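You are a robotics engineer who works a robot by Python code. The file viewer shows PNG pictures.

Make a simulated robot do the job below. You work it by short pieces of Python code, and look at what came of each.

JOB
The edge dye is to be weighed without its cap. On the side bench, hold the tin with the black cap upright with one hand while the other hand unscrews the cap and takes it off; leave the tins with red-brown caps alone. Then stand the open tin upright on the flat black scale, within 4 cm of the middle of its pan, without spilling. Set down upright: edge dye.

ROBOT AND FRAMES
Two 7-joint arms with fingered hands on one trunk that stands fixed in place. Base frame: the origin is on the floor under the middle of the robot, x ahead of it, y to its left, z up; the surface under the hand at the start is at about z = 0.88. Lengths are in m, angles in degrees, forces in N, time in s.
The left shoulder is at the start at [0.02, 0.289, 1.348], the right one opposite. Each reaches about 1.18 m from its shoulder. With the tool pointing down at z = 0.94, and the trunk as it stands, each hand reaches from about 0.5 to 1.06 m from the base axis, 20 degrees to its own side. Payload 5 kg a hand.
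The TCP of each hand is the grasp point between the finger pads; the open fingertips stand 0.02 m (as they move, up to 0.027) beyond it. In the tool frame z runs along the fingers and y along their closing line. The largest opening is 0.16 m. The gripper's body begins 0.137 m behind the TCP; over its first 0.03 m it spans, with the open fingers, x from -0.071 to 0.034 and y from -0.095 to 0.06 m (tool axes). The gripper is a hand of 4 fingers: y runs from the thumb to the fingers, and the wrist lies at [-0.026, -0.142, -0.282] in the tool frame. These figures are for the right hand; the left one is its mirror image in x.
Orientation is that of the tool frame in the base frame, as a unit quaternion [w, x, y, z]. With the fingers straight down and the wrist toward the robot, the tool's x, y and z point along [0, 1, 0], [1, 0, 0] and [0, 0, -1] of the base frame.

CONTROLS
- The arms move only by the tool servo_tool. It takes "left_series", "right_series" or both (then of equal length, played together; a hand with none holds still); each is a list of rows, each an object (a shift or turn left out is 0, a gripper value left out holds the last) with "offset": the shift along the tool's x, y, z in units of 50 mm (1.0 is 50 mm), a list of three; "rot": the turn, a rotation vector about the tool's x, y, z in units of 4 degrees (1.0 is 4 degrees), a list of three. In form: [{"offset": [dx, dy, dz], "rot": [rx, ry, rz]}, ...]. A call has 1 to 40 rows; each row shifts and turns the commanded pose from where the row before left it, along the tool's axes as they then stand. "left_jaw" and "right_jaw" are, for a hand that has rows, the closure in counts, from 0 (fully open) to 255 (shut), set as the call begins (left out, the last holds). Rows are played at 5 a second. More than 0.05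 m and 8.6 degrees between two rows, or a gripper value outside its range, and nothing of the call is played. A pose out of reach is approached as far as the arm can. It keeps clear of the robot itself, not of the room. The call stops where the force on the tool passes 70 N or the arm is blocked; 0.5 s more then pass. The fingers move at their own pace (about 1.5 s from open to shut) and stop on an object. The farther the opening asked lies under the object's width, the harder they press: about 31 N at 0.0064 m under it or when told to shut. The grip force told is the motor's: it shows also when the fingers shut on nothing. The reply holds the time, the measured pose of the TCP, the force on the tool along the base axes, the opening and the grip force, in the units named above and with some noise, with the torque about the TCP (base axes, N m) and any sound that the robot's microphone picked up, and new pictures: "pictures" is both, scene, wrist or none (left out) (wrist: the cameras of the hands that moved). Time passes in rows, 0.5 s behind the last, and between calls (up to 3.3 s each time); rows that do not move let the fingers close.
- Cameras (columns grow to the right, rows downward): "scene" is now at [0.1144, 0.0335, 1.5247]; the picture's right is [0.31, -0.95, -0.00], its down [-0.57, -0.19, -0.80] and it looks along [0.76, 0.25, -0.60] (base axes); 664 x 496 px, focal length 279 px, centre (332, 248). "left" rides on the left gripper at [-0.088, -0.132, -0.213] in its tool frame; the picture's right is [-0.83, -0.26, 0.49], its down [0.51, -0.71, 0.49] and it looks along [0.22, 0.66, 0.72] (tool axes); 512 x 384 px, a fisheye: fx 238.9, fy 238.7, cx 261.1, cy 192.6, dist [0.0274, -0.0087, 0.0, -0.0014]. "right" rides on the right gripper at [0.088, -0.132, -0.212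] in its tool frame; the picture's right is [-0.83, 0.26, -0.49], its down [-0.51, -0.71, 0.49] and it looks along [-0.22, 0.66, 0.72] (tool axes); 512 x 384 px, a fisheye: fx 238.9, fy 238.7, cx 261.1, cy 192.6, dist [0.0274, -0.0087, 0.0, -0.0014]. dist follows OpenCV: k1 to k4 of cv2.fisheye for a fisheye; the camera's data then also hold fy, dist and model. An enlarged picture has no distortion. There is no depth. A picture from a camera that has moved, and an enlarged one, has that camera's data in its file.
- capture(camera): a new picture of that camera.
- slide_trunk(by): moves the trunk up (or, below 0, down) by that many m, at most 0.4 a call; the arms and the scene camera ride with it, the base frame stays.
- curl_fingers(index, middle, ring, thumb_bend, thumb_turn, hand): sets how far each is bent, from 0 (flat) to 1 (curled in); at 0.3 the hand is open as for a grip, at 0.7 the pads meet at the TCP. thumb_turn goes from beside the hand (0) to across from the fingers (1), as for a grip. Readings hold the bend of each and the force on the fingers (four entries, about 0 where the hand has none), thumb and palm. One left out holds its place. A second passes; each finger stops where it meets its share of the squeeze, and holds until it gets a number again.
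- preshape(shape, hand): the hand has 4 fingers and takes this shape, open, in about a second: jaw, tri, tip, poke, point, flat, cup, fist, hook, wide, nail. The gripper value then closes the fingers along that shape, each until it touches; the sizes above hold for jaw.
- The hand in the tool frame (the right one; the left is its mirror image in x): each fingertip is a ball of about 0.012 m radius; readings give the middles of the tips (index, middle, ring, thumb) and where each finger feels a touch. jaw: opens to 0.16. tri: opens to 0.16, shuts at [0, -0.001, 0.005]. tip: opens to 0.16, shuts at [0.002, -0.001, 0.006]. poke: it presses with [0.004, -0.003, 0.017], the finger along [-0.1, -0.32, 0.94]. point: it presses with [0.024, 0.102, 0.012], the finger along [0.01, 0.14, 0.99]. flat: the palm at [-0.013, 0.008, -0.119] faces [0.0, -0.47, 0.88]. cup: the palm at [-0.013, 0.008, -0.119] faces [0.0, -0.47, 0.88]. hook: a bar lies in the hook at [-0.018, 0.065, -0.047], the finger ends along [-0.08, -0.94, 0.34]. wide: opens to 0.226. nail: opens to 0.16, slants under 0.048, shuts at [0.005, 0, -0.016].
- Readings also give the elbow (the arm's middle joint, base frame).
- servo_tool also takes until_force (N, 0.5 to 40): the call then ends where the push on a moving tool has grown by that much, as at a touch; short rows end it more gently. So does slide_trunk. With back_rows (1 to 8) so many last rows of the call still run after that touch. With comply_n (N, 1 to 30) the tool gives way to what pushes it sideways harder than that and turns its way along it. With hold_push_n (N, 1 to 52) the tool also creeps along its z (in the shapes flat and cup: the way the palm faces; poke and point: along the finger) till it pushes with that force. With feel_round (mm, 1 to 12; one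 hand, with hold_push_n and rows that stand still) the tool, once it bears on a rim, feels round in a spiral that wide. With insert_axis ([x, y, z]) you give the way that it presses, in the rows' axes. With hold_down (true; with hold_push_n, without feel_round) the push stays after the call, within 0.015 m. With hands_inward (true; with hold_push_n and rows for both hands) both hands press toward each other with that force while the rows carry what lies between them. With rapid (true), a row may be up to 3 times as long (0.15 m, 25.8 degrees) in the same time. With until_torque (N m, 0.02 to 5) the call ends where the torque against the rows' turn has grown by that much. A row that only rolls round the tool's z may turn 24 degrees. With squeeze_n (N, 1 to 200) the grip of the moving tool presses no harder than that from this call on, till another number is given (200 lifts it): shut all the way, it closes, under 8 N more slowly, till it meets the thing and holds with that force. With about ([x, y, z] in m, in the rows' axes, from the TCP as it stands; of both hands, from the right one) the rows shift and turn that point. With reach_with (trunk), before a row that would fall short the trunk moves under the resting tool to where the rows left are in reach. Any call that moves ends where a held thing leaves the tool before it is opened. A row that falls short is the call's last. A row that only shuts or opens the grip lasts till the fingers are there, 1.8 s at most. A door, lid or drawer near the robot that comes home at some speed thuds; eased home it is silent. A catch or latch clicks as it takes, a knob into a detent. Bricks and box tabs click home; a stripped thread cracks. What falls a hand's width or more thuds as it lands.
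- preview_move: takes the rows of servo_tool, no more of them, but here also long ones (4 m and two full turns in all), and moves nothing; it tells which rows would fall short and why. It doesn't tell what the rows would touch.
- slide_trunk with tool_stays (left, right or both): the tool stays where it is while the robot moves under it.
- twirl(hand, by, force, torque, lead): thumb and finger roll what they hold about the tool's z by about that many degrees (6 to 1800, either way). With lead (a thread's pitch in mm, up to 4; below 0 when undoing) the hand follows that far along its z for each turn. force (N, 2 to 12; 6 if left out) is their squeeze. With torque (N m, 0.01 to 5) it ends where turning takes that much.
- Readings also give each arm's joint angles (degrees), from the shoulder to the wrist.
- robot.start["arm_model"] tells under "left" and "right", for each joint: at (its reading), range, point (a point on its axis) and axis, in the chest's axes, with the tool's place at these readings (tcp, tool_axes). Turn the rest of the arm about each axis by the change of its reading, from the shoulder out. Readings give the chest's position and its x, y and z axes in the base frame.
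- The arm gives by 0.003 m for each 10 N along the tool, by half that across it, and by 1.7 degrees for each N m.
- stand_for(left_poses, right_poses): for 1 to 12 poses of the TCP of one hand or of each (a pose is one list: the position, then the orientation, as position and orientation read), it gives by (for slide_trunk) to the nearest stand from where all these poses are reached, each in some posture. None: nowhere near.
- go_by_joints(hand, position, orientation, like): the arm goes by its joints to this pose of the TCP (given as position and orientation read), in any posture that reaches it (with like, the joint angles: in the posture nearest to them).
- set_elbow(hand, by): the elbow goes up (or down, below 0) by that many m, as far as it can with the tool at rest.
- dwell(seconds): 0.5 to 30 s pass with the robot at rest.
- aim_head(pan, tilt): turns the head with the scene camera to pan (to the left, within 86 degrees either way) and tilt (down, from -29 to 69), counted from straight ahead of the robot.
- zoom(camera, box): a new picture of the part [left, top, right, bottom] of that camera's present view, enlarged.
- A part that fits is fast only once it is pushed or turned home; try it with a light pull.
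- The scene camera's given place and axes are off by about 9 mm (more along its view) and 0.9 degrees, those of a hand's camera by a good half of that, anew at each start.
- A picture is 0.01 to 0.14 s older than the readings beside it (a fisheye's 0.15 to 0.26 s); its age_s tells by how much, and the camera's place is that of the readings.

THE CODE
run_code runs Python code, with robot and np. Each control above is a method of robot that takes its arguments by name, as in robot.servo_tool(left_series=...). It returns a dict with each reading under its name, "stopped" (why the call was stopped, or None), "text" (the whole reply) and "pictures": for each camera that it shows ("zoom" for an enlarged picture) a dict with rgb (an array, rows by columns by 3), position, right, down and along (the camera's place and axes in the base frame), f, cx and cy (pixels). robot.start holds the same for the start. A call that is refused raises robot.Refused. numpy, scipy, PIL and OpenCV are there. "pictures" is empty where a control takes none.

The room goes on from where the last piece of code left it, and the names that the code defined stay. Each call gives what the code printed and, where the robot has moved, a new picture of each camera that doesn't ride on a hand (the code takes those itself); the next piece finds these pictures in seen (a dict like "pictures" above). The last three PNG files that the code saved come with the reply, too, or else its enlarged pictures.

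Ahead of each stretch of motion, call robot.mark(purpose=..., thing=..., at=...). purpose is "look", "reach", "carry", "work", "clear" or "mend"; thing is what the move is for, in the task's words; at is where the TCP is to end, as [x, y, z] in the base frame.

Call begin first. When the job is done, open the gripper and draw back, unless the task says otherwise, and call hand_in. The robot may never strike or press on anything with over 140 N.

Request:
begin()

```text
The code runs in /workdir/runs/start0.
time_s: 0.0
left_position: [0.5617, 0.4607, 1.1343]
left_orientation: [-0.001, 0.707, 0.707, -0.002]
left_ft_force: [0.2, -0.5, 1.1]
left_torque: [-0.02, 0.0, 0.01]
left_opening: 0.1599
left_grip_force: 0.0
left_shape: jaw
left_bend: [0.3, 0.3, 0.3, 0.3, 0.97]
left_finger forces: [0.0, 0.0, 0.0, 0.0, 0.1, 0.0]
left_fingertips: [[-0.0104, 0.0905, 0.0049], [0.019, 0.0917, 0.0071], [0.0477, 0.0923, 0.0001], [0.0, -0.0937, 0.0031]]
left_joint angles: [166.9, 22.4, -18.4, 127.8, -24.0, 1.8, -4.8]
left_elbow: [0.1459, 0.4695, 1.7404]
right_position: [0.754, -0.0642, 1.1444]
right_orientation: [0.0, 0.708, 0.707, -0.001]
right_ft_force: [-0.2, 0.2, 1.1]
right_torque: [0.02, -0.03, -0.01]
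right_opening: 0.1599
right_grip_force: 0.0
right_shape: jaw
right_bend: [0.3, 0.3, 0.3, 0.3, 0.97]
right_finger forces: [0.0, 0.0, 0.1, 0.0, 0.0, 0.0]
right_fingertips: [[0.0112, 0.0907, 0.0053], [-0.0185, 0.093, 0.0058], [-0.0486, 0.0921, 0.0002], [0.0, -0.0929, 0.0039]]
right_joint angles: [133.2, 12.4, 41.2, 97.5, 90.3, 42.1, -97.7]
right_elbow: [0.3585, -0.3641, 1.6324]
trunk travel left (down, up): [-0.35, 0.34]
chest position: [0.0096, 0.0017, 1.3483]
chest axes: [[1.0, 0.0, -0.007], [0.0, 1.0, -0.002], [0.007, 0.002, 1.0]]
head pan, tilt: [18.0, 36.6]
at 0 s; pictures: scene
```

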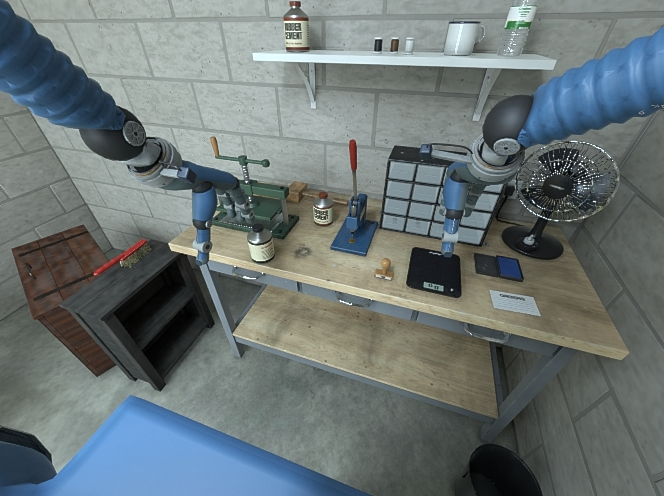

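```python
import json
print({k:v for k,v in robot.start.items() if k not in('pictures','text')})
s=robot.start['pictures']['scene']
print({k:v for k,v in s.items() if k!='rgb'})
from PIL import Image
z1=robot.zoom(camera='scene',box=[190,170,350,290])
z2=robot.zoom(camera='scene',box=[370,210,530,330])
print(z1.keys())
for z in (z1,z2):
    print({k:(v if k!='rgb' else v.shape) for k,v in z['pictures']['zoom'].items()})
```

```text
{'stopped': None, 'time_s': 0.0, 'left_position': [0.5617, 0.4607, 1.1343], 'left_orientation': [-0.001, 0.707, 0.707, -0.002], 'left_ft_force': [0.2, -0.5, 1.1], 'left_torque': [-0.02, 0.0, 0.01], 'left_opening': 0.1599, 'left_grip_force': 0.0, 'left_shape': 'jaw', 'left_bend': [0.3, 0.3, 0.3, 0.3, 0.97], 'left_finger forces': [0.0, 0.0, 0.0, 0.0, 0.1, 0.0], 'left_fingertips': [[-0.0104, 0.0905, 0.0049], [0.019, 0.0917, 0.0071], [0.0477, 0.0923, 0.0001], [0.0, -0.0937, 0.0031]], 'left_joint angles': [166.9, 22.4, -18.4, 127.8, -24.0, 1.8, -4.8], 'left_elbow': [0.1459, 0.4695, 1.7404], 'right_position': [0.754, -0.0642, 1.1444], 'right_orientation': [0.0, 0.708, 0.707, -0.001], 'right_ft_force': [-0.2, 0.2, 1.1], 'right_torque': [0.02, -0.03, -0.01], 'right_opening': 0.1599, 'right_grip_force': 0.0, 'right_shape': 'jaw', 'right_bend': [0.3, 0.3, 0.3, 0.3, 0.97], 'right_finger forces': [0.0, 0.0, 0.1, 0.0, 0.0, 0.0], 'right_fingertips': [[0.0112, 0.0907, 0.0053], [-0.0185, 0.093, 0.0058], [-0.0486, 0.0921, 0.0002], [0.0, -0.0929, 0.0039]], 'right_joint angles': [133.2, 12.4, 41.2, 97.5, 90.3, 42.1, -97.7], 'right_elbow': [0.3585, -0.3641, 1.6324], 'trunk travel left (down, up)': [-0.35, 0.34], 'chest position': [0.0096, 0.0017, 1.3483], 'chest axes': [[1.0, 0.0, -0.007], [0.0, 1.0, -0.002], [0.007, 0.002, 1.0]], 'head pan, tilt': [18.0, 36.6],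 'arm_model': {'left': {'at': [166.93, 22.44, -18.44, 127.79, -23.99, 1.82, -4.76], 'range': [[-66.0, 170.0], [-23.0, 147.0], [-147.0, 147.0], [2.0, 144.0], [-164.0, 164.0], [-115.0, 115.0], [-172.0, 172.0]], 'point': [[0.0106, 0.2055, 0.0014], [0.0106, 0.2863, 0.0016], [0.0378, 0.3373, 0.1227], [0.1325, 0.4664, 0.3939], [0.2345, 0.4828, 0.3047], [0.3991, 0.4825, 0.0773], [0.4327, 0.4825, 0.0338]], 'axis': [[0.0, -1.0, -0.002], [-0.9756, -0.0005, 0.2194], [-0.2028, -0.3799, -0.9025], [-0.3881, 0.8774, -0.2821], [-0.5861, 0.0013, 0.8102], [0.0654, -0.9967, 0.0489], [-0.6115, -0.0013, 0.7912]], 'slides': [False, False, False, False, False, False, False], 'tcp': [0.5449, 0.4566, -0.203], 'tool_axes': [[0.0003, 1.0, 0.0019], [0.9999, -0.0003, 0.0122], [0.0122, 0.0019, -0.9999]]}, 'right': {'at': [133.22, 12.45, 41.18, 97.5, 90.31, 42.14, -97.65], 'range': [[-66.0, 170.0], [-23.0, 147.0], [-147.0, 147.0], [2.0, 144.0], [-164.0, 164.0], [-115.0, 115.0], [-172.0, 172.0]], 'point': [[0.0106, -0.211, 0.0006], [0.0106, -0.2918, 0.0004], [0.1055, -0.3209, 0.0907], [0.3483, -0.3665, 0.2861], [0.4446, -0.283, 0.2372], [0.5918, -0.0959, 0.0885], [0.6255, -0.0957, 0.045]], 'axis': [[0.0, -1.0, -0.002], [0.6899, 0.0015, -0.7239], [0.7069, -0.2169, 0.6732], [-0.3368, 0.7338, 0.59], [0.5244, 0.6666, -0.5297], [-0.7839, 0.135, -0.606], [0.6119, 0.0026, -0.7909]], 'slides': [False, False, False, False, False, False, False], 'tcp': [0.7378, -0.0686, -0.1915], 'tool_axes': [[-0.0001, 1.0, 0.0031], [0.9999, 0.0001, 0.0127], [0.0127, 0.0031, -0.9999]]}}}
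{'position': array([0.1144, 0.0335, 1.5247]), 'right': array([ 3.086e-01, -9.512e-01, -2.000e-04]), 'down': array([-0.5722, -0.1855, -0.7989]), 'along': array([ 0.7598,  0.2467, -0.6015]), 'f': 279.2, 'cx': 332.0, 'cy': 248.0, 'age_s': 0.02}
dict_keys(['stopped', 'text', '4.13 times; it has an f, cx and cy of its own', 'pictures'])
{'position': array([0.1144, 0.0335, 1.5247]), 'right': array([ 3.086e-01, -9.512e-01, -2.000e-04]), 'down': array([-0.5722, -0.1855, -0.7989]), 'along': array([ 0.7598,  0.2467, -0.6015]), 'f': 1154.0, 'cx': 588.3, 'cy': 322.4, 'age_s': 0.02, 'rgb': (496, 664, 3)}
{'position': array([0.1144, 0.0335, 1.5247]), 'right': array([ 3.086e-01, -9.512e-01, -2.000e-04]), 'down': array([-0.5722, -0.1855, -0.7989]), 'along': array([ 0.7598,  0.2467, -0.6015]), 'f': 1154.0, 'cx': -155.7, 'cy': 157.1, 'age_s': 0.02, 'rgb': (496, 664, 3)}
at 0 s; pictures: 002_zoom.png, 003_zoom.png
```

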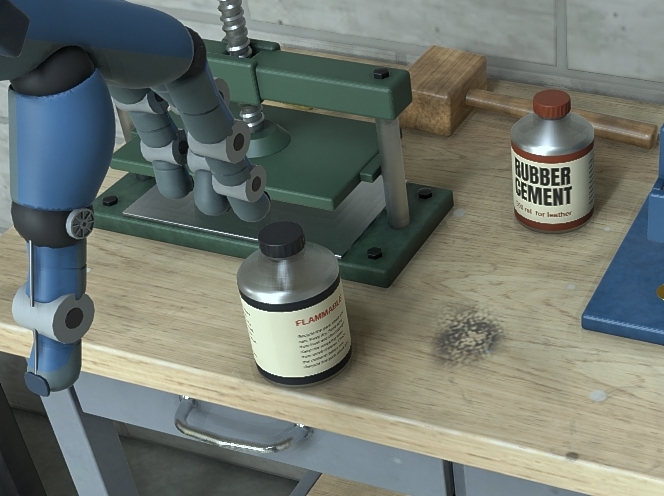

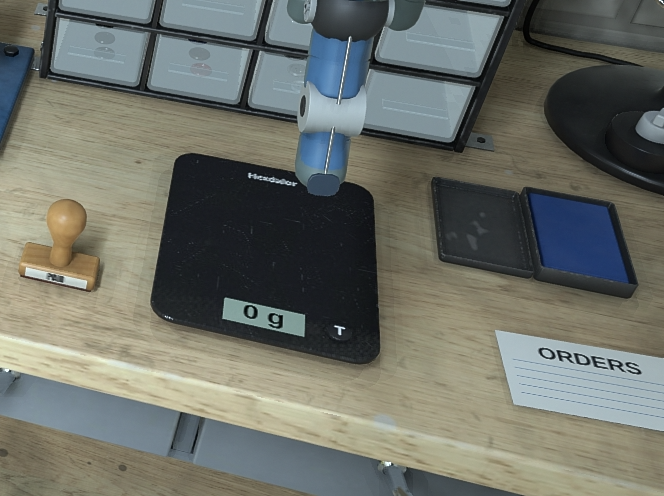

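```python
import cv2
def save(p,name):
    Image.fromarray(p['rgb']).save(name)
L0=robot.capture(camera='left')['pictures']['left']
R0=robot.capture(camera='right')['pictures']['right']
for p in (L0,R0): print({k:v for k,v in p.items() if k!='rgb'})
Image.fromarray(L0['rgb']).resize((1024,768),Image.LANCZOS).save('L0.png')
Image.fromarray(R0['rgb']).resize((1024,768),Image.LANCZOS).save('R0.png')
Z3=robot.zoom(camera='scene',box=[225,210,305,270])['pictures']['zoom']
save(Z3,'Z3.png')
print({k:v for k,v in Z3.items() if k!='rgb'})
```

```text
{'position': array([0.4292, 0.3749, 1.346 ]), 'right': array([-0.2611, -0.8357, -0.4833]), 'down': array([-0.7112,  0.505 , -0.489 ]), 'along': array([ 0.6527,  0.2161, -0.7261]), 'f': 238.9, 'cx': 261.1, 'cy': 192.6, 'fy': 238.7, 'dist': array([ 0.0274, -0.0087,  0.    , -0.0014]), 'model': 'fisheye', 'age_s': 0.203}
{'position': array([0.6221, 0.0249, 1.3572]), 'right': array([ 0.2592, -0.8339,  0.4872]), 'down': array([-0.7093, -0.5068, -0.49  ]), 'along': array([ 0.6555, -0.2186, -0.7228]), 'f': 238.9, 'cx': 261.1, 'cy': 192.6, 'fy': 238.7, 'dist': array([ 0.0274, -0.0087,  0.    , -0.0014]), 'model': 'fisheye', 'age_s': 0.241}
{'position': array([0.1144, 0.0335, 1.5247]), 'right': array([ 3.086e-01, -9.512e-01, -2.000e-04]), 'down': array([-0.5722, -0.1855, -0.7989]), 'along': array([ 0.7598,  0.2467, -0.6015]), 'f': 2307.9, 'cx': 885.9, 'cy': 314.1, 'age_s': 0.02}
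at 0 s; pictures: L0.png, R0.png, Z3.png
```

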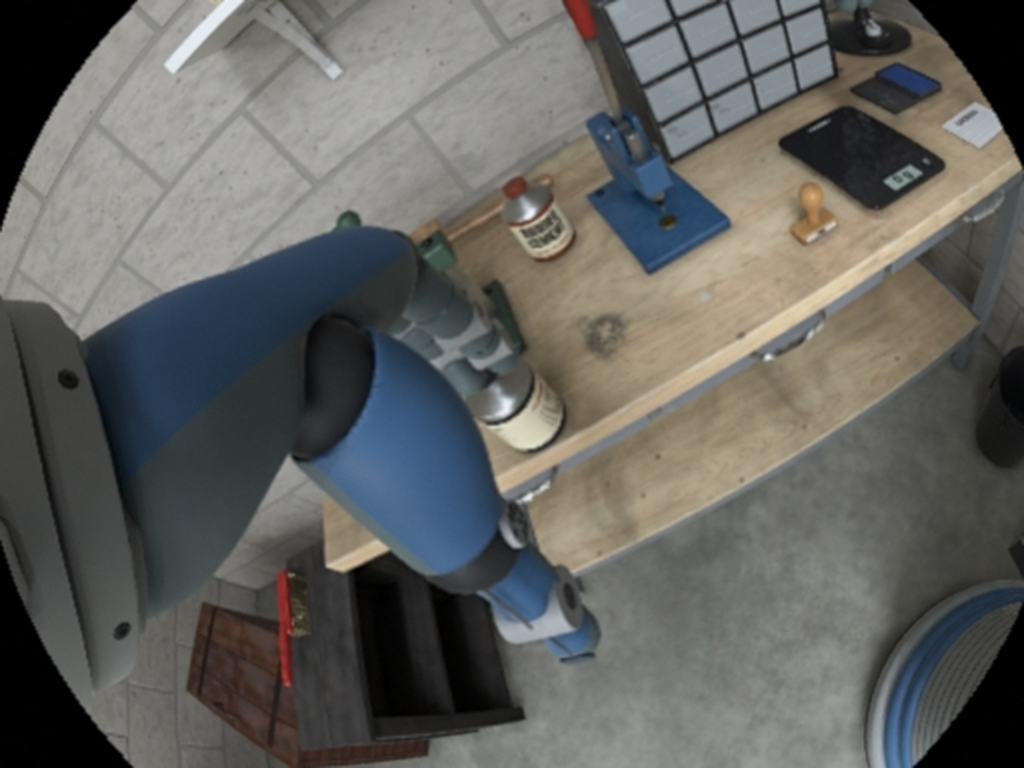

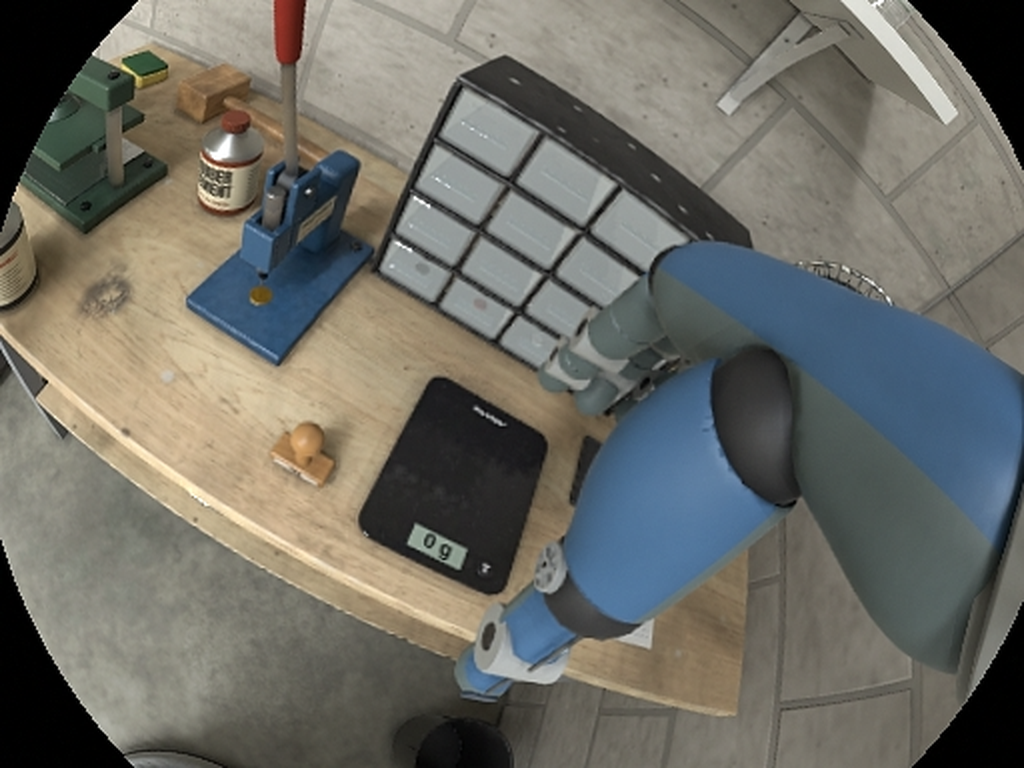

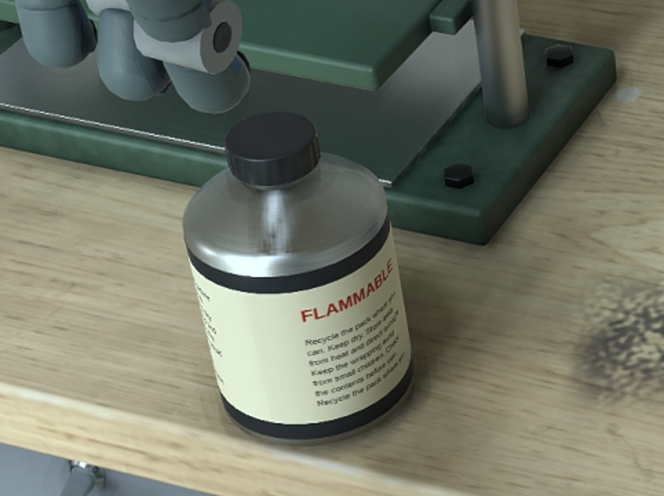

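```python
def ray(p,u,v):
    if p.get('model')=='fisheye':
        K=np.array([[p['f'],0,p['cx']],[0,p['fy'],p['cy']],[0,0,1.]])
        x=(u-p['cx'])/p['f']; y=(v-p['cy'])/p['fy']
        thd=np.hypot(x,y); th=thd; k=p['dist']
        for _ in range(20):
            th=thd/(1+k[0]*th**2+k[1]*th**4+k[2]*th**6+k[3]*th**8)
        d=np.array([x/thd*np.sin(th),y/thd*np.sin(th),np.cos(th)])
    else:
        d=np.array([(u-p['cx'])/p['f'],(v-p['cy'])/p['f'],1.])
    w=d[0]*p['right']+d[1]*p['down']+d[2]*p['along']
    return np.array(p['position']),w/np.linalg.norm(w)
def proj(p,X):
    X=np.atleast_2d(X)-p['position']
    c=np.stack([X@p['right'],X@p['down'],X@p['along']],1)
    if p.get('model')=='fisheye':
        r=np.hypot(c[:,0],c[:,1]); th=np.arctan2(r,c[:,2]);k=p['dist']
        thd=th*(1+k[0]*th**2+k[1]*th**4+k[2]*th**6+k[3]*th**8)
        return np.stack([p['cx']+p['f']*thd*c[:,0]/r,p['cy']+p['fy']*thd*c[:,1]/r],1)
    return np.stack([p['cx']+p['f']*c[:,0]/c[:,2],p['cy']+p['f']*c[:,1]/c[:,2]],1)
def onz(p,u,v,z):
    o,d=ray(p,u,v); return o+d*(z-o[2])/d[2]
def tri(*obs):
    A=np.zeros((3,3));b=np.zeros(3);rs=[ray(*o) for o in obs]
    for o,d in rs:
        M=np.eye(3)-np.outer(d,d);A+=M;b+=M@o
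    X=np.linalg.solve(A,b)
    return X.round(4),[round(float(np.linalg.norm(np.cross(X-o,d))),4) for o,d in rs]
Z1=z1['pictures']['zoom'];Z2=z2['pictures']['zoom'];S0=s
ZL=robot.zoom(camera='left',box=[210,70,370,230])['pictures']['zoom']
ZR=robot.zoom(camera='right',box=[120,170,290,310])['pictures']['zoom']
ZR2=robot.zoom(camera='right',box=[0,30,200,200])['pictures']['zoom']
for p in (ZL,ZR,ZR2): print({k:(v if k!='rgb' else v.shape) for k,v in p.items()})
```

```text
{'position': array([0.4292, 0.3749, 1.346 ]), 'right': array([-0.2611, -0.8357, -0.4833]), 'down': array([-0.7112,  0.505 , -0.489 ]), 'along': array([ 0.6527,  0.2161, -0.7261]), 'f': 662.3, 'cx': 156.7, 'cy': 399.9, 'age_s': 0.203, 'rgb': (512, 512, 3)}
{'position': array([0.6221, 0.0249, 1.3572]), 'right': array([ 0.2592, -0.8339,  0.4872]), 'down': array([-0.7093, -0.5068, -0.49  ]), 'along': array([ 0.6555, -0.2186, -0.7228]), 'f': 595.4, 'cx': 433.6, 'cy': 106.9, 'age_s': 0.241, 'rgb': (512, 512, 3)}
{'position': array([0.6221, 0.0249, 1.3572]), 'right': array([ 0.2592, -0.8339,  0.4872]), 'down': array([-0.7093, -0.5068, -0.49  ]), 'along': array([ 0.6555, -0.2186, -0.7228]), 'f': 233.0, 'cx': 499.6, 'cy': 499.6, 'age_s': 0.241, 'rgb': (512, 512, 3)}
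at 0 s; pictures: 007_zoom.png, 008_zoom.png, 009_zoom.png
```

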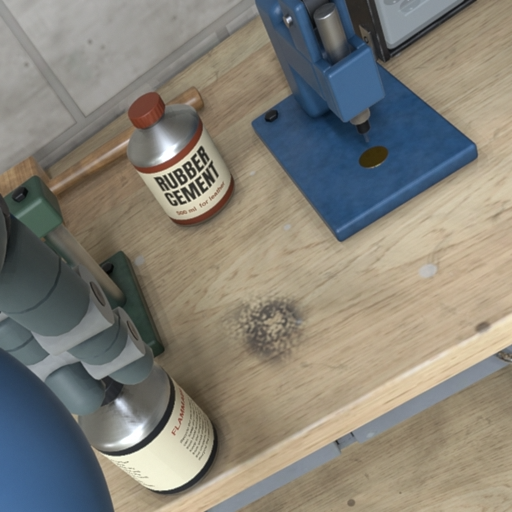

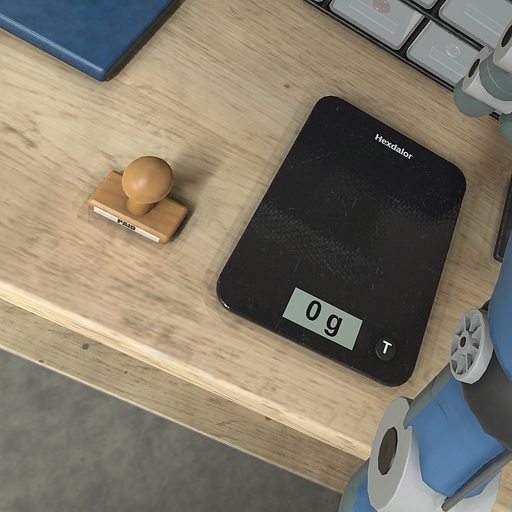

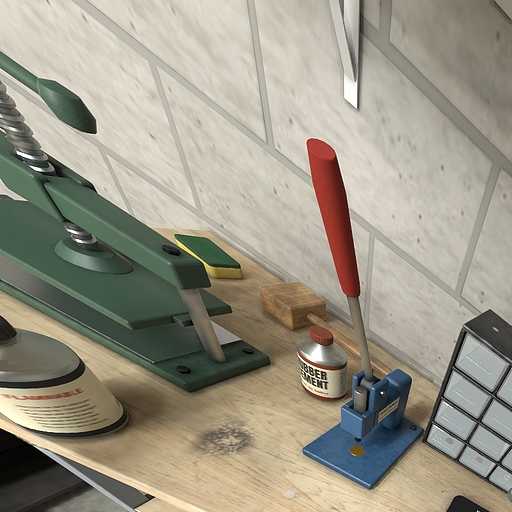

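```python
print('spot',tri((Z1,599,396),(ZL,428,271)),tri((Z1,599,396),(ZR2,290,494)),tri((ZL,428,271),(ZR2,290,494)))
print('knot',tri((Z1,572,456),(ZL,482,327)),tri((ZL,482,327),(R0,62.3,215.3)))
print('redcap',tri((Z1,551,98),(ZL,146,106)),tri((ZL,146,106),(ZR2,321,332)),tri((Z1,551,98),(ZR2,321,332)))
print('stamp',tri((Z2,66,217),(ZR,148,179)),tri((L0,405.3,97.3),(ZR,148,179)),tri((Z2,66,217),(L0,405.3,97.3)))
print('T',tri((Z2,340,330),(ZR,386,347)),tri((L0,463.3,81.3),(ZR,386,347)))
for a,b in zip([(225,297),(305,314),(305,337),(222,319)],[(295,287),(363,320),(352,350),(282,316)]):
    print('disp',tri((Z2,*a),(ZR,*b)))
print('die',tri((ZL,373,157),(ZR2,357,451)))
print('bolt',tri((Z3,458,172),(ZR2,183,369)),tri((Z3,559,52),(ZR2,248,351)))
for z in (0.87,0.88,0.89):
    print(z,'spot',onz(Z1,599,396,z).round(4),onz(ZL,428,271,z).round(4),onz(ZR2,290,494,z).round(4))
```

```text
spot (array([0.805 , 0.2511, 0.8979]), [0.0049, 0.0049]) (array([0.7943, 0.2412, 0.911 ]), [0.0048, 0.0048]) (array([0.8048, 0.2496, 0.8867]), [0.003, 0.003])
knot (array([0.7304, 0.2496, 0.8987]), [0.0044, 0.0044]) (array([0.7285, 0.2481, 0.8889]), [0.0034, 0.0034])
redcap (array([1.0592, 0.3785, 1.0282]), [0.0062, 0.0062]) (array([1.0576, 0.3785, 1.0222]), [0.0001, 0.0001]) (array([1.0464, 0.3708, 1.0365]), [0.0054, 0.0054])
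stamp (array([0.7912, 0.0753, 0.9726]), [0.0049, 0.0049]) (array([0.8054, 0.0753, 0.9475]), [0.0039, 0.0039]) (array([0.8037, 0.0818, 0.9588]), [0.0035, 0.0035])
T (array([ 0.7731, -0.1257,  0.9381]), [0.0048, 0.0048]) (array([ 0.7907, -0.1425,  0.9023]), [0.0036, 0.0036])
disp (array([ 0.7847, -0.0467,  0.935 ]), [0.0046, 0.0046])
disp (array([ 0.7843, -0.1027,  0.936 ]), [0.0049, 0.0049])
disp (array([ 0.7622, -0.1031,  0.9342]), [0.0048, 0.0048])
disp (array([ 0.7632, -0.0467,  0.9328]), [0.005, 0.005])
die (array([0.9431, 0.2228, 0.9049]), [0.0033, 0.0033])
bolt (array([0.8929, 0.4891, 0.9358]), [0.0065, 0.0065]) (array([1.0011, 0.4871, 0.9372]), [0.008, 0.008])
0.87 spot [0.8431 0.2603 0.87  ] [0.8221 0.246  0.87  ] [0.8084 0.2554 0.87  ]
0.88 spot [0.8319 0.2569 0.88  ] [0.8138 0.2487 0.88  ] [0.8045 0.2507 0.88  ]
0.89 spot [0.8208 0.2534 0.89  ] [0.8056 0.2514 0.89  ] [0.8007 0.2459 0.89  ]
at 0 s; pictures: none, as the robot has not moved
```

```python
ZLa=robot.zoom(camera='left',box=[375,25,505,135])['pictures']['zoom']
ZLb=robot.zoom(camera='left',box=[220,160,305,245])['pictures']['zoom']
ZSa=robot.zoom(camera='scene',box=[180,125,330,245])['pictures']['zoom']
for p,n in ((ZLa,'a'),(ZLb,'b'),(ZSa,'c')):
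    im=Image.fromarray(p['rgb']); im.resize((im.width*2,im.height*2),Image.LANCZOS).save(n+'.png')
```

```text
at 0 s; pictures: a.png, b.png, c.png
```

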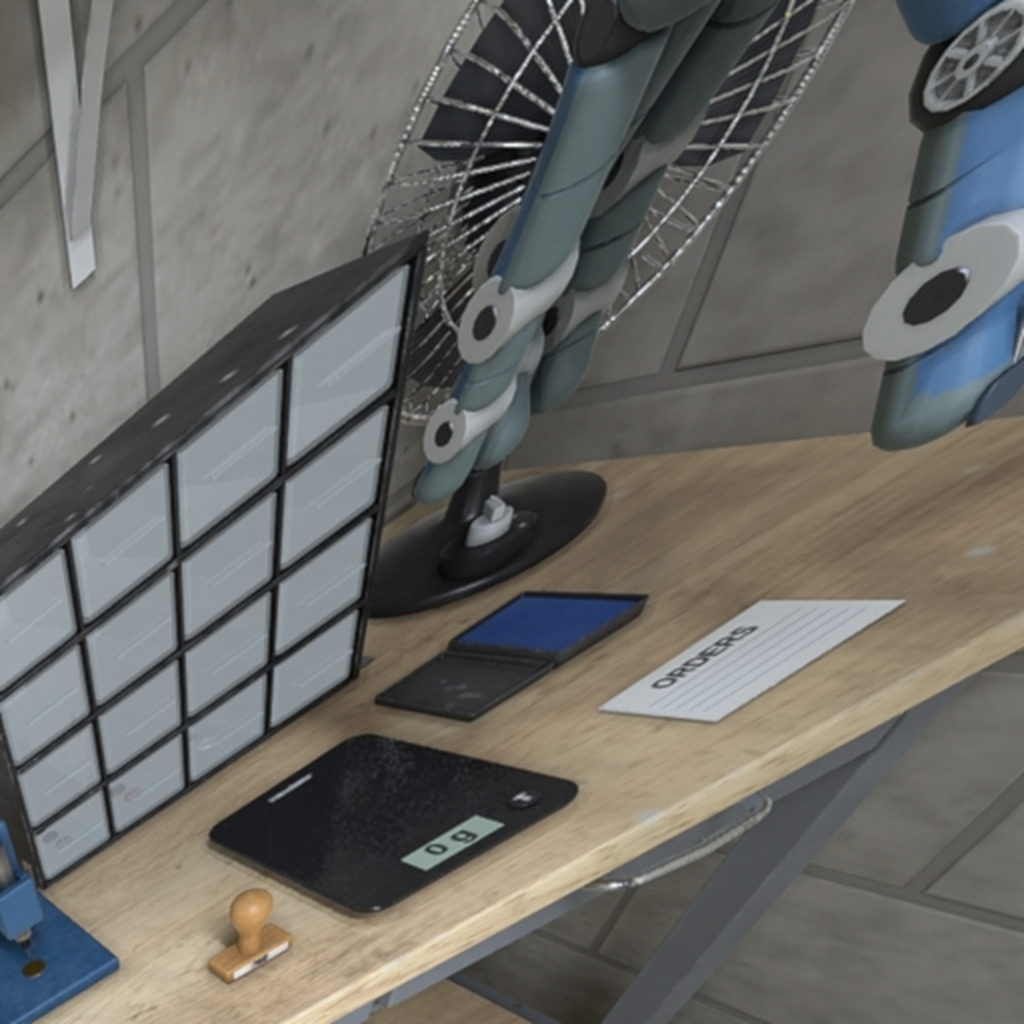

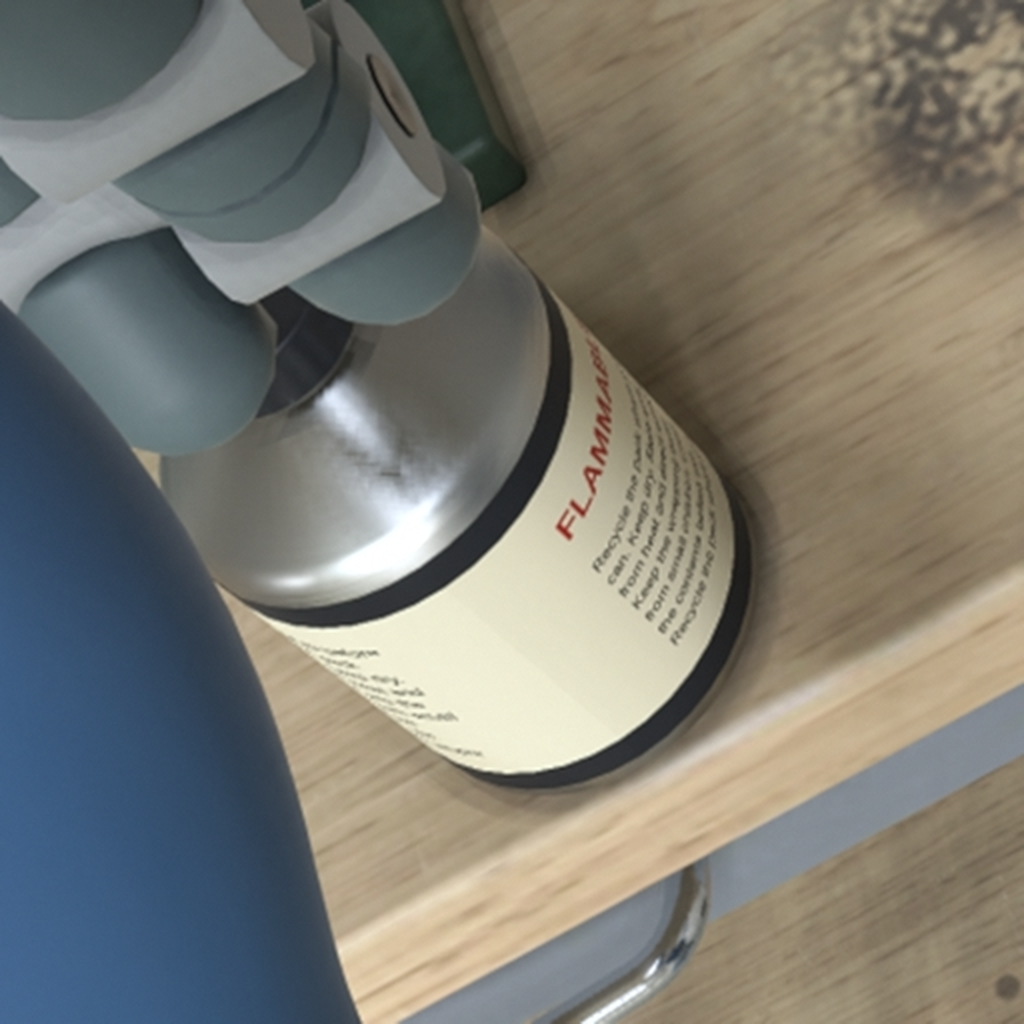

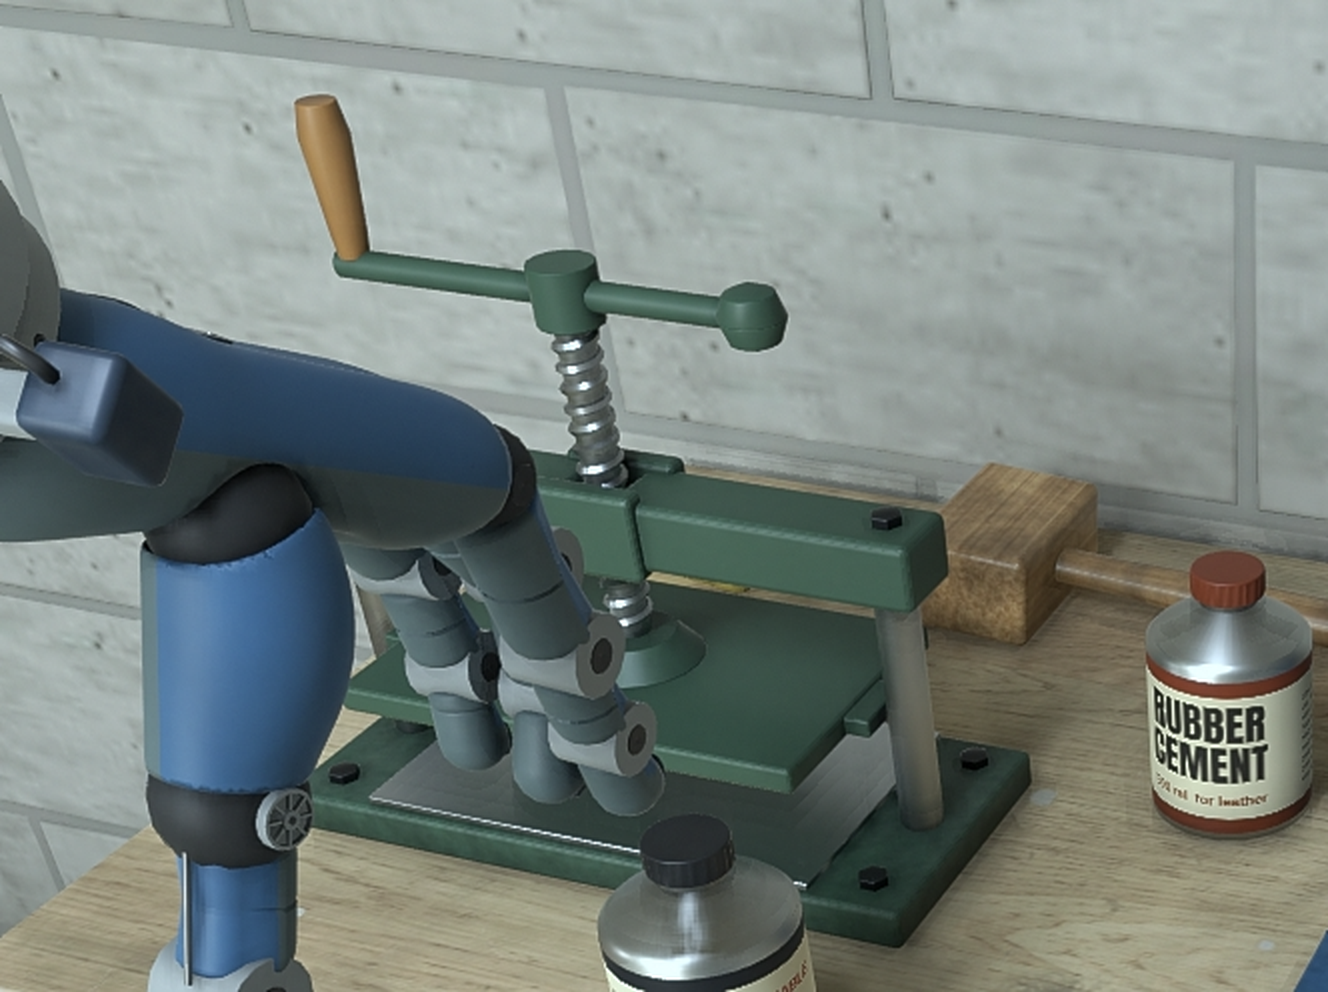

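```python
from scipy.optimize import least_squares
from scipy.spatial.transform import Rotation as Rot
h=lambda u,v:((u-0.5)/2,(v-0.5)/2)
for p in (S0,Z1,Z2,Z3,ZSa): p['cam']='scene'
for p in (L0,ZL,ZLa,ZLb): p['cam']='left'
for p in (R0,ZR,ZR2): p['cam']='right'
OBS={
'spot':[(Z1,599,396),(ZL,428,271),(ZR2,290,494)],
'knot':[(Z1,572,456),(ZL,482,327),(R0,62.3,215.3)],
'spot2':[(Z3,629,94),(ZL,139,260)],
'spot3':[(ZSa,*h(1265,945)),(ZL,287,228)],
'card1':[(Z2,495,331),(ZLa,*h(599,709))],
'card2':[(Z2,514,404),(ZLa,*h(716,722))],
'red':[(Z1,551,98),(ZL,146,106),(ZR2,321,332)],
'stamp':[(Z2,66,217),(ZR,148,179),(ZLa,*h(251,908))],
'T':[(Z2,340,330),(ZR,386,347),(ZLa,*h(524,797))],
'd1':[(Z2,225,297),(ZR,295,287),(ZLa,*h(401,859))],
'd2':[(Z2,305,314),(ZR,363,320),(ZLa,*h(475,815))],
'd3':[(Z2,305,337),(ZR,352,350),(ZLa,*h(505,824))],
'd4':[(Z2,222,319),(ZR,282,316),(ZLa,*h(422,872))],
'die':[(ZL,373,157),(ZR2,357,451),(ZLa,*h(35,968))],
'b1':[(Z3,458,172),(ZR2,183,369)],
'b2':[(Z3,559,52),(ZR2,248,351)],
'b3':[(ZSa,*h(886,516)),(ZR2,171,248),(ZL,19,195)],
'F':[(Z3,304,322),(ZLb,*h(567,541))],
'ball':[(ZSa,*h(752,316)),(ZR2,68,105)],
}
BENCH=['spot','knot','spot2','spot3','card1','card2']
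CAMS=['scene','left','right']
def corr(p,E):
    e=E[p['cam']]; B=np.stack([p['right'],p['down'],p['along']],1)
    U,_,Vt=np.linalg.svd(B);B=U@Vt
    q=dict(p); q['position']=p['position']+B@e[:3]; B2=B@Rot.from_rotvec(e[3:]).as_matrix()
    q['right'],q['down'],q['along']=B2.T; return q
def ba(extra=None):
    names=list(OBS)
    X0=np.concatenate([np.zeros(18),[0.88]]+[tri(*OBS[n])[0] for n in names])
    def res(x):
        E={c:x[6*i:6*i+6] for i,c in enumerate(CAMS)}; r=[]
        for c,k in zip(CAMS,(1,.55,.55)):
            r+=list(E[c][:3]/(np.array([.004,.004,.007])*k))+list(E[c][3:]/(np.radians(.55)*k))
        r.append((x[18]-0.88)/0.005)
        for i,n in enumerate(names):
            X=x[19+3*i:22+3*i]
            for p,u,v in OBS[n]:
                o,d=ray(corr(p,E),u,v); w=(X-o)/np.linalg.norm(X-o)
                r+=list(np.cross(w,d)/0.0012)
            if n in BENCH: r.append((X[2]-x[18])/0.0005)
        return np.array(r)
    f=least_squares(res,X0,loss='soft_l1',x_scale=0.01); x=f.x
    E={c:x[6*i:6*i+6] for i,c in enumerate(CAMS)}
    P={n:x[19+3*i:22+3*i] for i,n in enumerate(names)}
    print('cost',f.cost,'bench',x[18].round(4))
    for c in CAMS: print(c,(E[c][:3]*1000).round(1),np.degrees(E[c][3:]).round(2))
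    return E,P,x[18]
E,P,zb=ba()
for n in P: print(n,P[n].round(4),[np.round(proj(corr(p,E),P[n])[0]-[u,v],1).tolist() for p,u,v in OBS[n]])
```

```text
cost 15.78993930218468 bench 0.8807
scene [ -3.2  -1.1 -21.1] [-0.81  0.25  0.  ]
left [ 2.  -0.1 -2.7] [-0.11 -0.35  0.33]
right [-0.7 -1.2  8.6] [ 0.31 -0.02  0.26]
spot [0.8115 0.2499 0.8805] [[-1.0, -0.8], [0.3, -0.4], [-0.1, 0.1]]
knot [0.7352 0.2487 0.8807] [[-0.7, -1.3], [-0.0, 0.2], [0.1, 0.1]]
spot2 [1.0472 0.4773 0.8807] [[0.3, -1.9], [0.2, 0.3]]
spot3 [0.9548 0.3231 0.8807] [[-0.1, 0.2], [-0.0, -0.1]]
card1 [ 0.8513 -0.2619  0.8807] [[0.8, 0.5], [-0.5, 0.4]]
card2 [ 0.7759 -0.2659  0.8807] [[0.1, 0.8], [-0.3, -0.1]]
red [1.0655 0.3789 1.0195] [[-0.1, 0.0], [-0.9, -1.0], [0.0, 0.4]]
stamp [0.8104 0.0745 0.9422] [[-0.0, 0.4], [-0.0, -0.1], [0.0, -0.1]]
T [ 0.7945 -0.1413  0.9001] [[0.4, -0.0], [-0.1, 0.3], [-0.5, -0.0]]
d1 [ 0.8058 -0.0557  0.8991] [[-0.6, -0.7], [0.2, 0.1], [-0.0, 0.2]]
d2 [ 0.8067 -0.1166  0.8978] [[0.5, -0.1], [-0.1, 0.0], [-0.1, 0.0]]
d3 [ 0.7822 -0.1166  0.8972] [[0.2, -0.3], [-0.0, 0.2], [-0.3, 0.1]]
d4 [ 0.7838 -0.056   0.8951] [[0.2, 0.3], [-0.0, -0.8], [0.9, 0.0]]
die [0.9495 0.2225 0.9007] [[1.1, -0.1], [0.0, -0.3], [-0.1, 0.2]]
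b1 [0.9123 0.5073 0.9096] [[0.8, 1.6], [-0.1, -0.2]]
b2 [1.0248 0.5044 0.9108] [[1.3, 4.2], [-0.2, -0.4]]
b3 [0.9715 0.5118 1.0702] [[-1.2, 0.3], [0.2, 0.3], [-0.1, -0.4]]
F [0.7469 0.4925 0.9458] [[0.9, -0.9], [0.0, 0.4]]
ball [0.9692 0.5638 1.1592] [[-0.0, -0.1], [0.0, 0.0]]
at 0 s; pictures: none, as the robot has not moved
```

```python
Z4=robot.zoom(camera='scene',box=[232,218,292,266])['pictures']['zoom'];Z4['cam']='scene'
def circ(c,r,z,n=360):
    t=np.linspace(0,2*np.pi,n); return np.stack([c[0]+r*np.cos(t),c[1]+r*np.sin(t),np.full(n,z)],1)
RING={
'tt':[(Z3,[(186,250),(215,270),(262,279),(320,268),(365,243),(387,215)]),(ZLb,[h(*a) for a in [(250,602),(310,609),(400,583),(490,505),(540,410),(548,320)]])],
'tb':[(Z3,[(190,262),(220,284),(265,293),(320,284),(365,258),(390,228)]),(ZLb,[h(*a) for a in [(270,618),(320,629),(420,601),(510,525),(560,440),(571,350)]])],
'bt':[(Z3,[(225,402),(255,419),(297,425),(350,414),(390,391),(411,364)]),(ZLb,[h(*a) for a in [(470,769),(530,774),(620,742),(700,660),(733,570),(730,510)]])],
'bb':[(Z3,[(226,415),(258,433),(300,439),(350,428),(390,403),(412,376)]),(ZLb,[h(*a) for a in [(490,783),(545,788),(635,757),(715,675),(750,580),(748,525)]])],
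}
CAP={'ct':[(Z3,[(226,143),(316,130),(268,111),(274,161),(240,157),(305,150)])],'cb':[(Z3,[(231,170),(250,183),(275,186),(300,178),(319,158)]),(ZLb,[h(*a) for a in [(262,416),(300,402),(335,370),(353,330)]])]}
def rres(x):
    r=[]
    for i,k in enumerate(RING):
        for p,pts in RING[k]:
            q=corr(p,E)
            for u,v in pts: r.append(np.linalg.norm(onz(q,u,v,x[3+i])[:2]-x[:2])-x[2])
    for i,k in enumerate(CAP):
        for p,pts in CAP[k]:
            q=corr(p,E)
            for u,v in pts: r.append(np.linalg.norm(onz(q,u,v,x[8+i])[:2]-x[:2])-x[7])
    return np.array(r)*1000
f=least_squares(rres,[0.78,0.52,0.045,0.98,0.97,0.9,0.89,0.018,1.02,1.005],x_scale=0.01); tin=f.x
print(tin.round(4),np.abs(f.fun).max(),f.fun.std())
def overlay(p,curves,name,k=2):
    q=corr(p,E); im=cv2.resize(p['rgb'],None,fx=k,fy=k,interpolation=cv2.INTER_CUBIC).copy()
    for C in curves:
        uv=proj(q,C)*k+(k-1)/2
        for a in uv: cv2.circle(im,(int(round(a[0])),int(round(a[1]))),1,(0,255,0),-1)
    Image.fromarray(im).save(name)
cs=[circ(tin,tin[2],z,60) for z in list(tin[3:7])+[zb]]+[circ(tin,tin[7],z,30) for z in tin[8:10]]
overlay(Z4,cs,'a.png');overlay(ZLb,cs,'b.png');overlay(ZR2,cs,'c.png')
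```

```text
[0.7798 0.5153 0.0423 0.9717 0.9643 0.8927 0.8853 0.0185 1.0128 1.0008] 1.8905398123015837 0.7199271581477196
at 0 s; pictures: a.png, b.png, c.png
```

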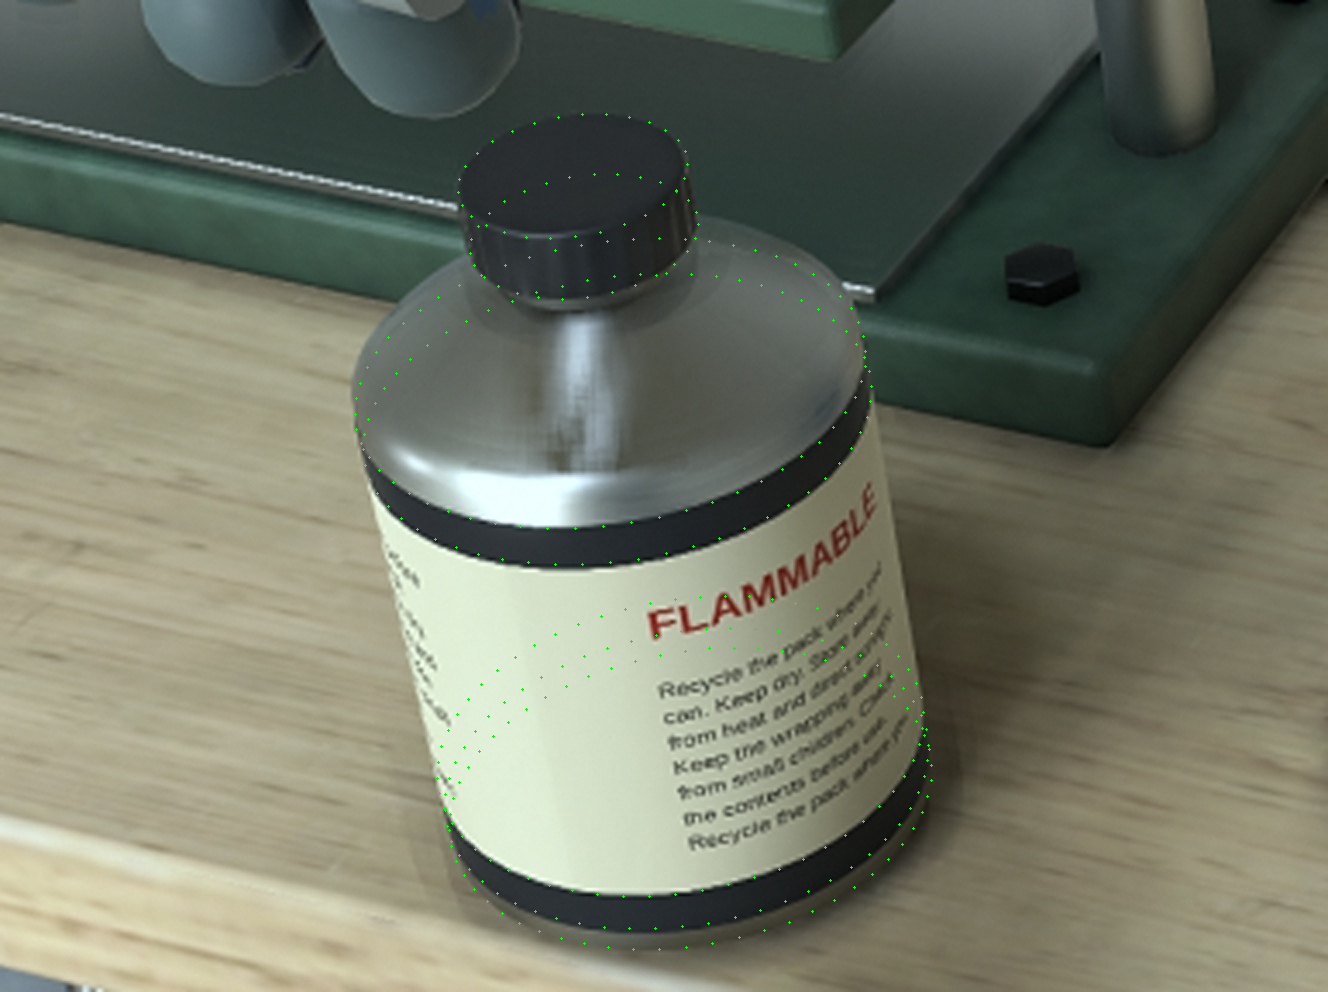

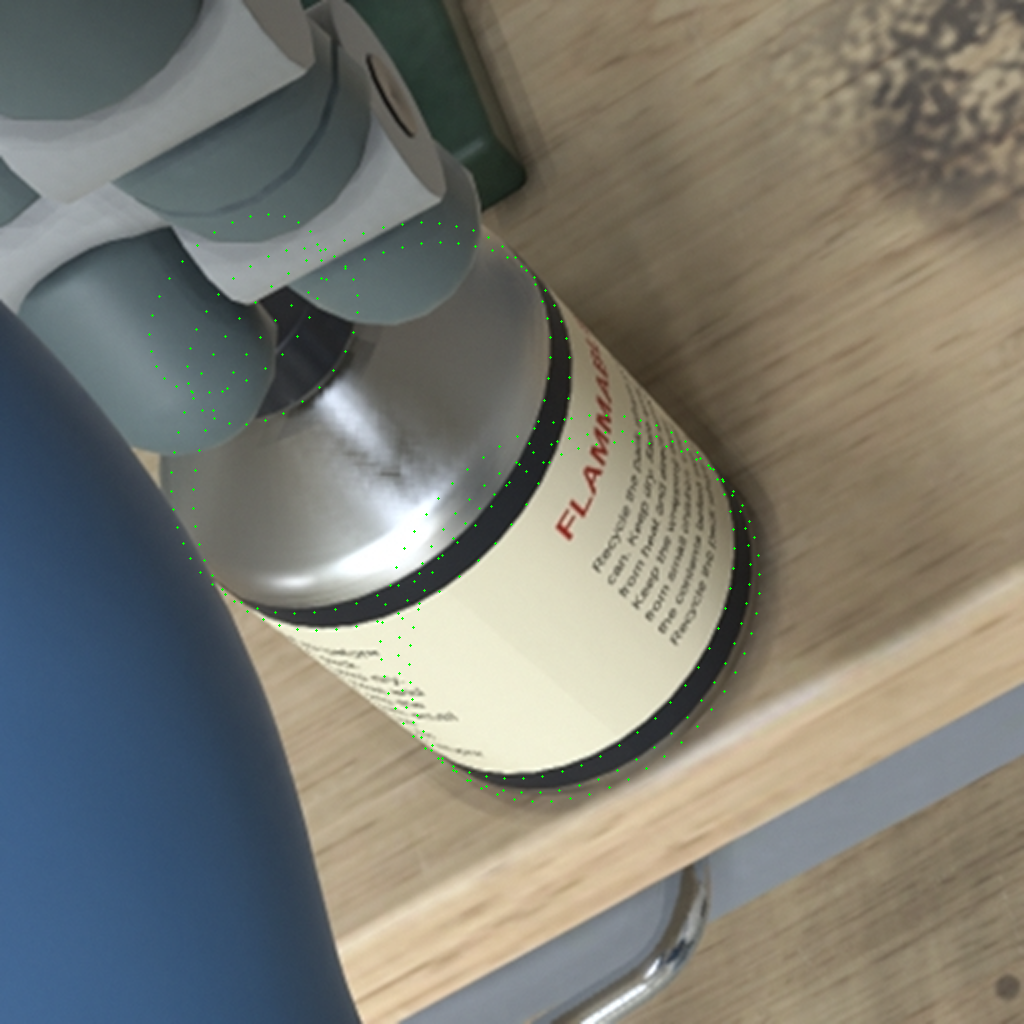

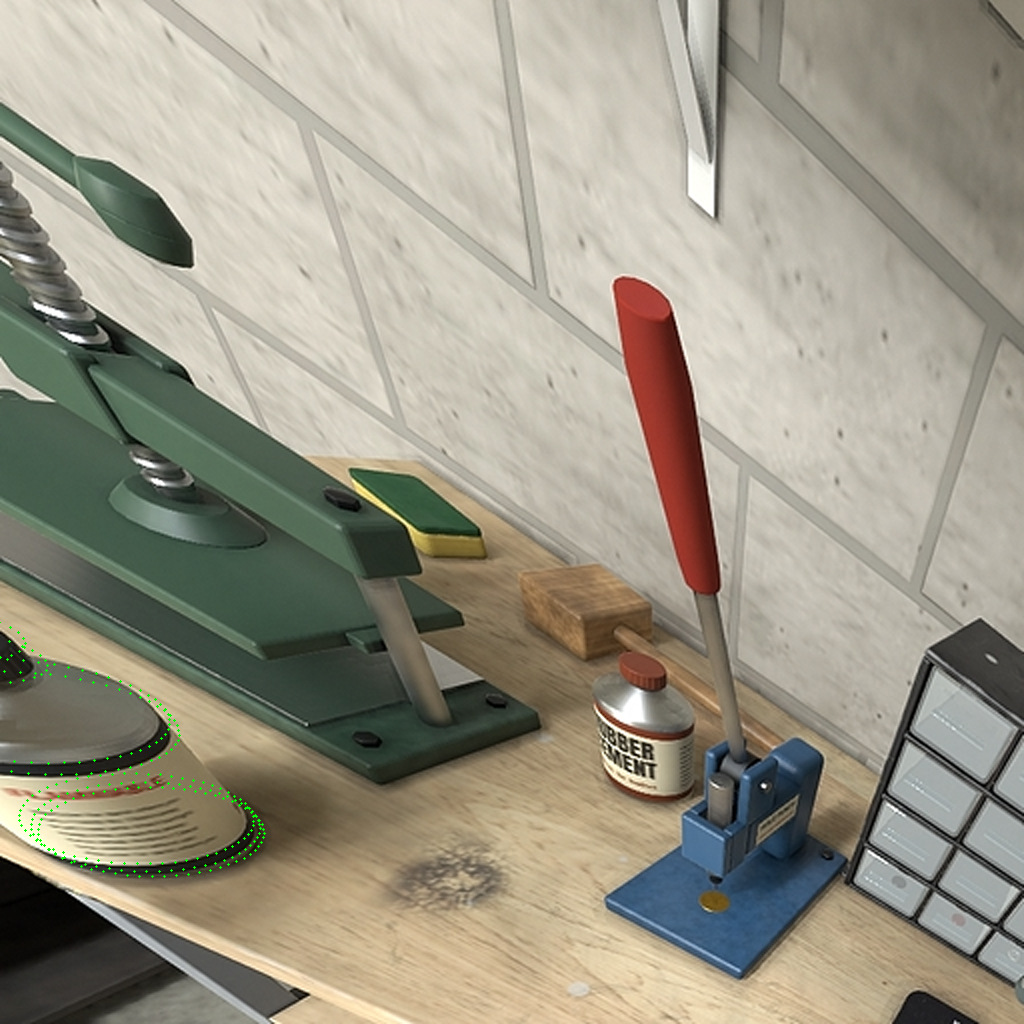

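```python
C=lambda p:corr(p,E)
def T(*o): return tri(*[(C(p),u,v) for p,u,v in o])
print('press base corner',T((Z4,*h(1108,442)),(ZR2,*h(383,782))))
print('platen corner',T((Z4,*h(835,58)),(ZR2,*h(265,657))))
print('lever top',T((S0,352.5,141),(ZR2,*h(641,298))))
print('blue base',[onz(C(ZR2),*h(*a),0.897).round(3) for a in [(608,897),(740,966)]])
print('blue head',T((ZL,347,118),(ZR2,*h(684,857))),T((ZL,383,92),(ZR2,*h(722,878))))
print('bench edge',onz(C(ZLb),*h(340,945),zb).round(3),onz(C(ZLb),*h(1020,565),zb).round(3),onz(C(Z2),0,337,zb).round(3),onz(C(Z2),600,490,zb).round(3))
sc=[onz(C(ZR),u,v,0.898) for u,v in [(322,90),(473,172),(408,392),(211,300)]]
print('scale',np.round(sc,3),np.mean(sc,0))
sc2=[onz(C(Z2),u,v,0.898) for u,v in [(176,150),(375,188),(381,366),(147,314)]]
print('scale',np.round(sc2,3),np.mean(sc2,0))
print('stamp base',[onz(C(ZR),u,v,0.895).round(3) for u,v in [(88,200),(112,170),(188,208),(168,238)]])
print('ink pad',[onz(C(Z2),u,v,0.89).round(3) for u,v in [(432,178),(438,260)]])
print('cabinet',[onz(C(Z2),u,v,zb).round(3) for u,v in [(42,78),(462,152)]])
robot.zoom(camera='scene',box=[250,0,560,100]);
Z5=robot.zoom(camera='scene',box=[395,235,475,305])['pictures']['zoom'];Z5['cam']='scene'
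```

```text
press base corner (array([0.897 , 0.4896, 0.8836]), [0.0006, 0.0006])
platen corner (array([0.8981, 0.5372, 0.9608]), [0.0005, 0.0005])
lever top (array([0.8834, 0.2223, 1.294 ]), [0.0007, 0.0007])
blue base [array([0.896, 0.291, 0.897]), array([0.898, 0.161, 0.897])]
blue head (array([0.9272, 0.2392, 0.9714]), [0.0013, 0.0013]) (array([0.9284, 0.2041, 0.9717]), [0.0015, 0.0015])
bench edge [0.737 0.589 0.881] [0.736 0.427 0.881] [0.727 0.105 0.881] [ 0.713 -0.312  0.881]
scale [[ 0.987 -0.001  0.898]
 [ 0.994 -0.175  0.898]
 [ 0.772 -0.171  0.898]
 [ 0.771 -0.004  0.898]] [ 0.881012   -0.08764469  0.898     ]
scale [[ 0.988 -0.003  0.898]
 [ 0.986 -0.174  0.898]
 [ 0.768 -0.17   0.898]
 [ 0.769 -0.     0.898]] [ 0.87774081 -0.08660898  0.898     ]
stamp base [array([0.797, 0.105, 0.895]), array([0.825, 0.105, 0.895]), array([0.825, 0.044, 0.895]), array([0.798, 0.045, 0.895])]
ink pad [array([ 1.028, -0.226,  0.89 ]), array([ 0.914, -0.222,  0.89 ])]
cabinet [array([1.094, 0.137, 0.881]), array([ 1.092, -0.259,  0.881])]
at 0 s; pictures: 014_zoom.png, 015_zoom.png
```

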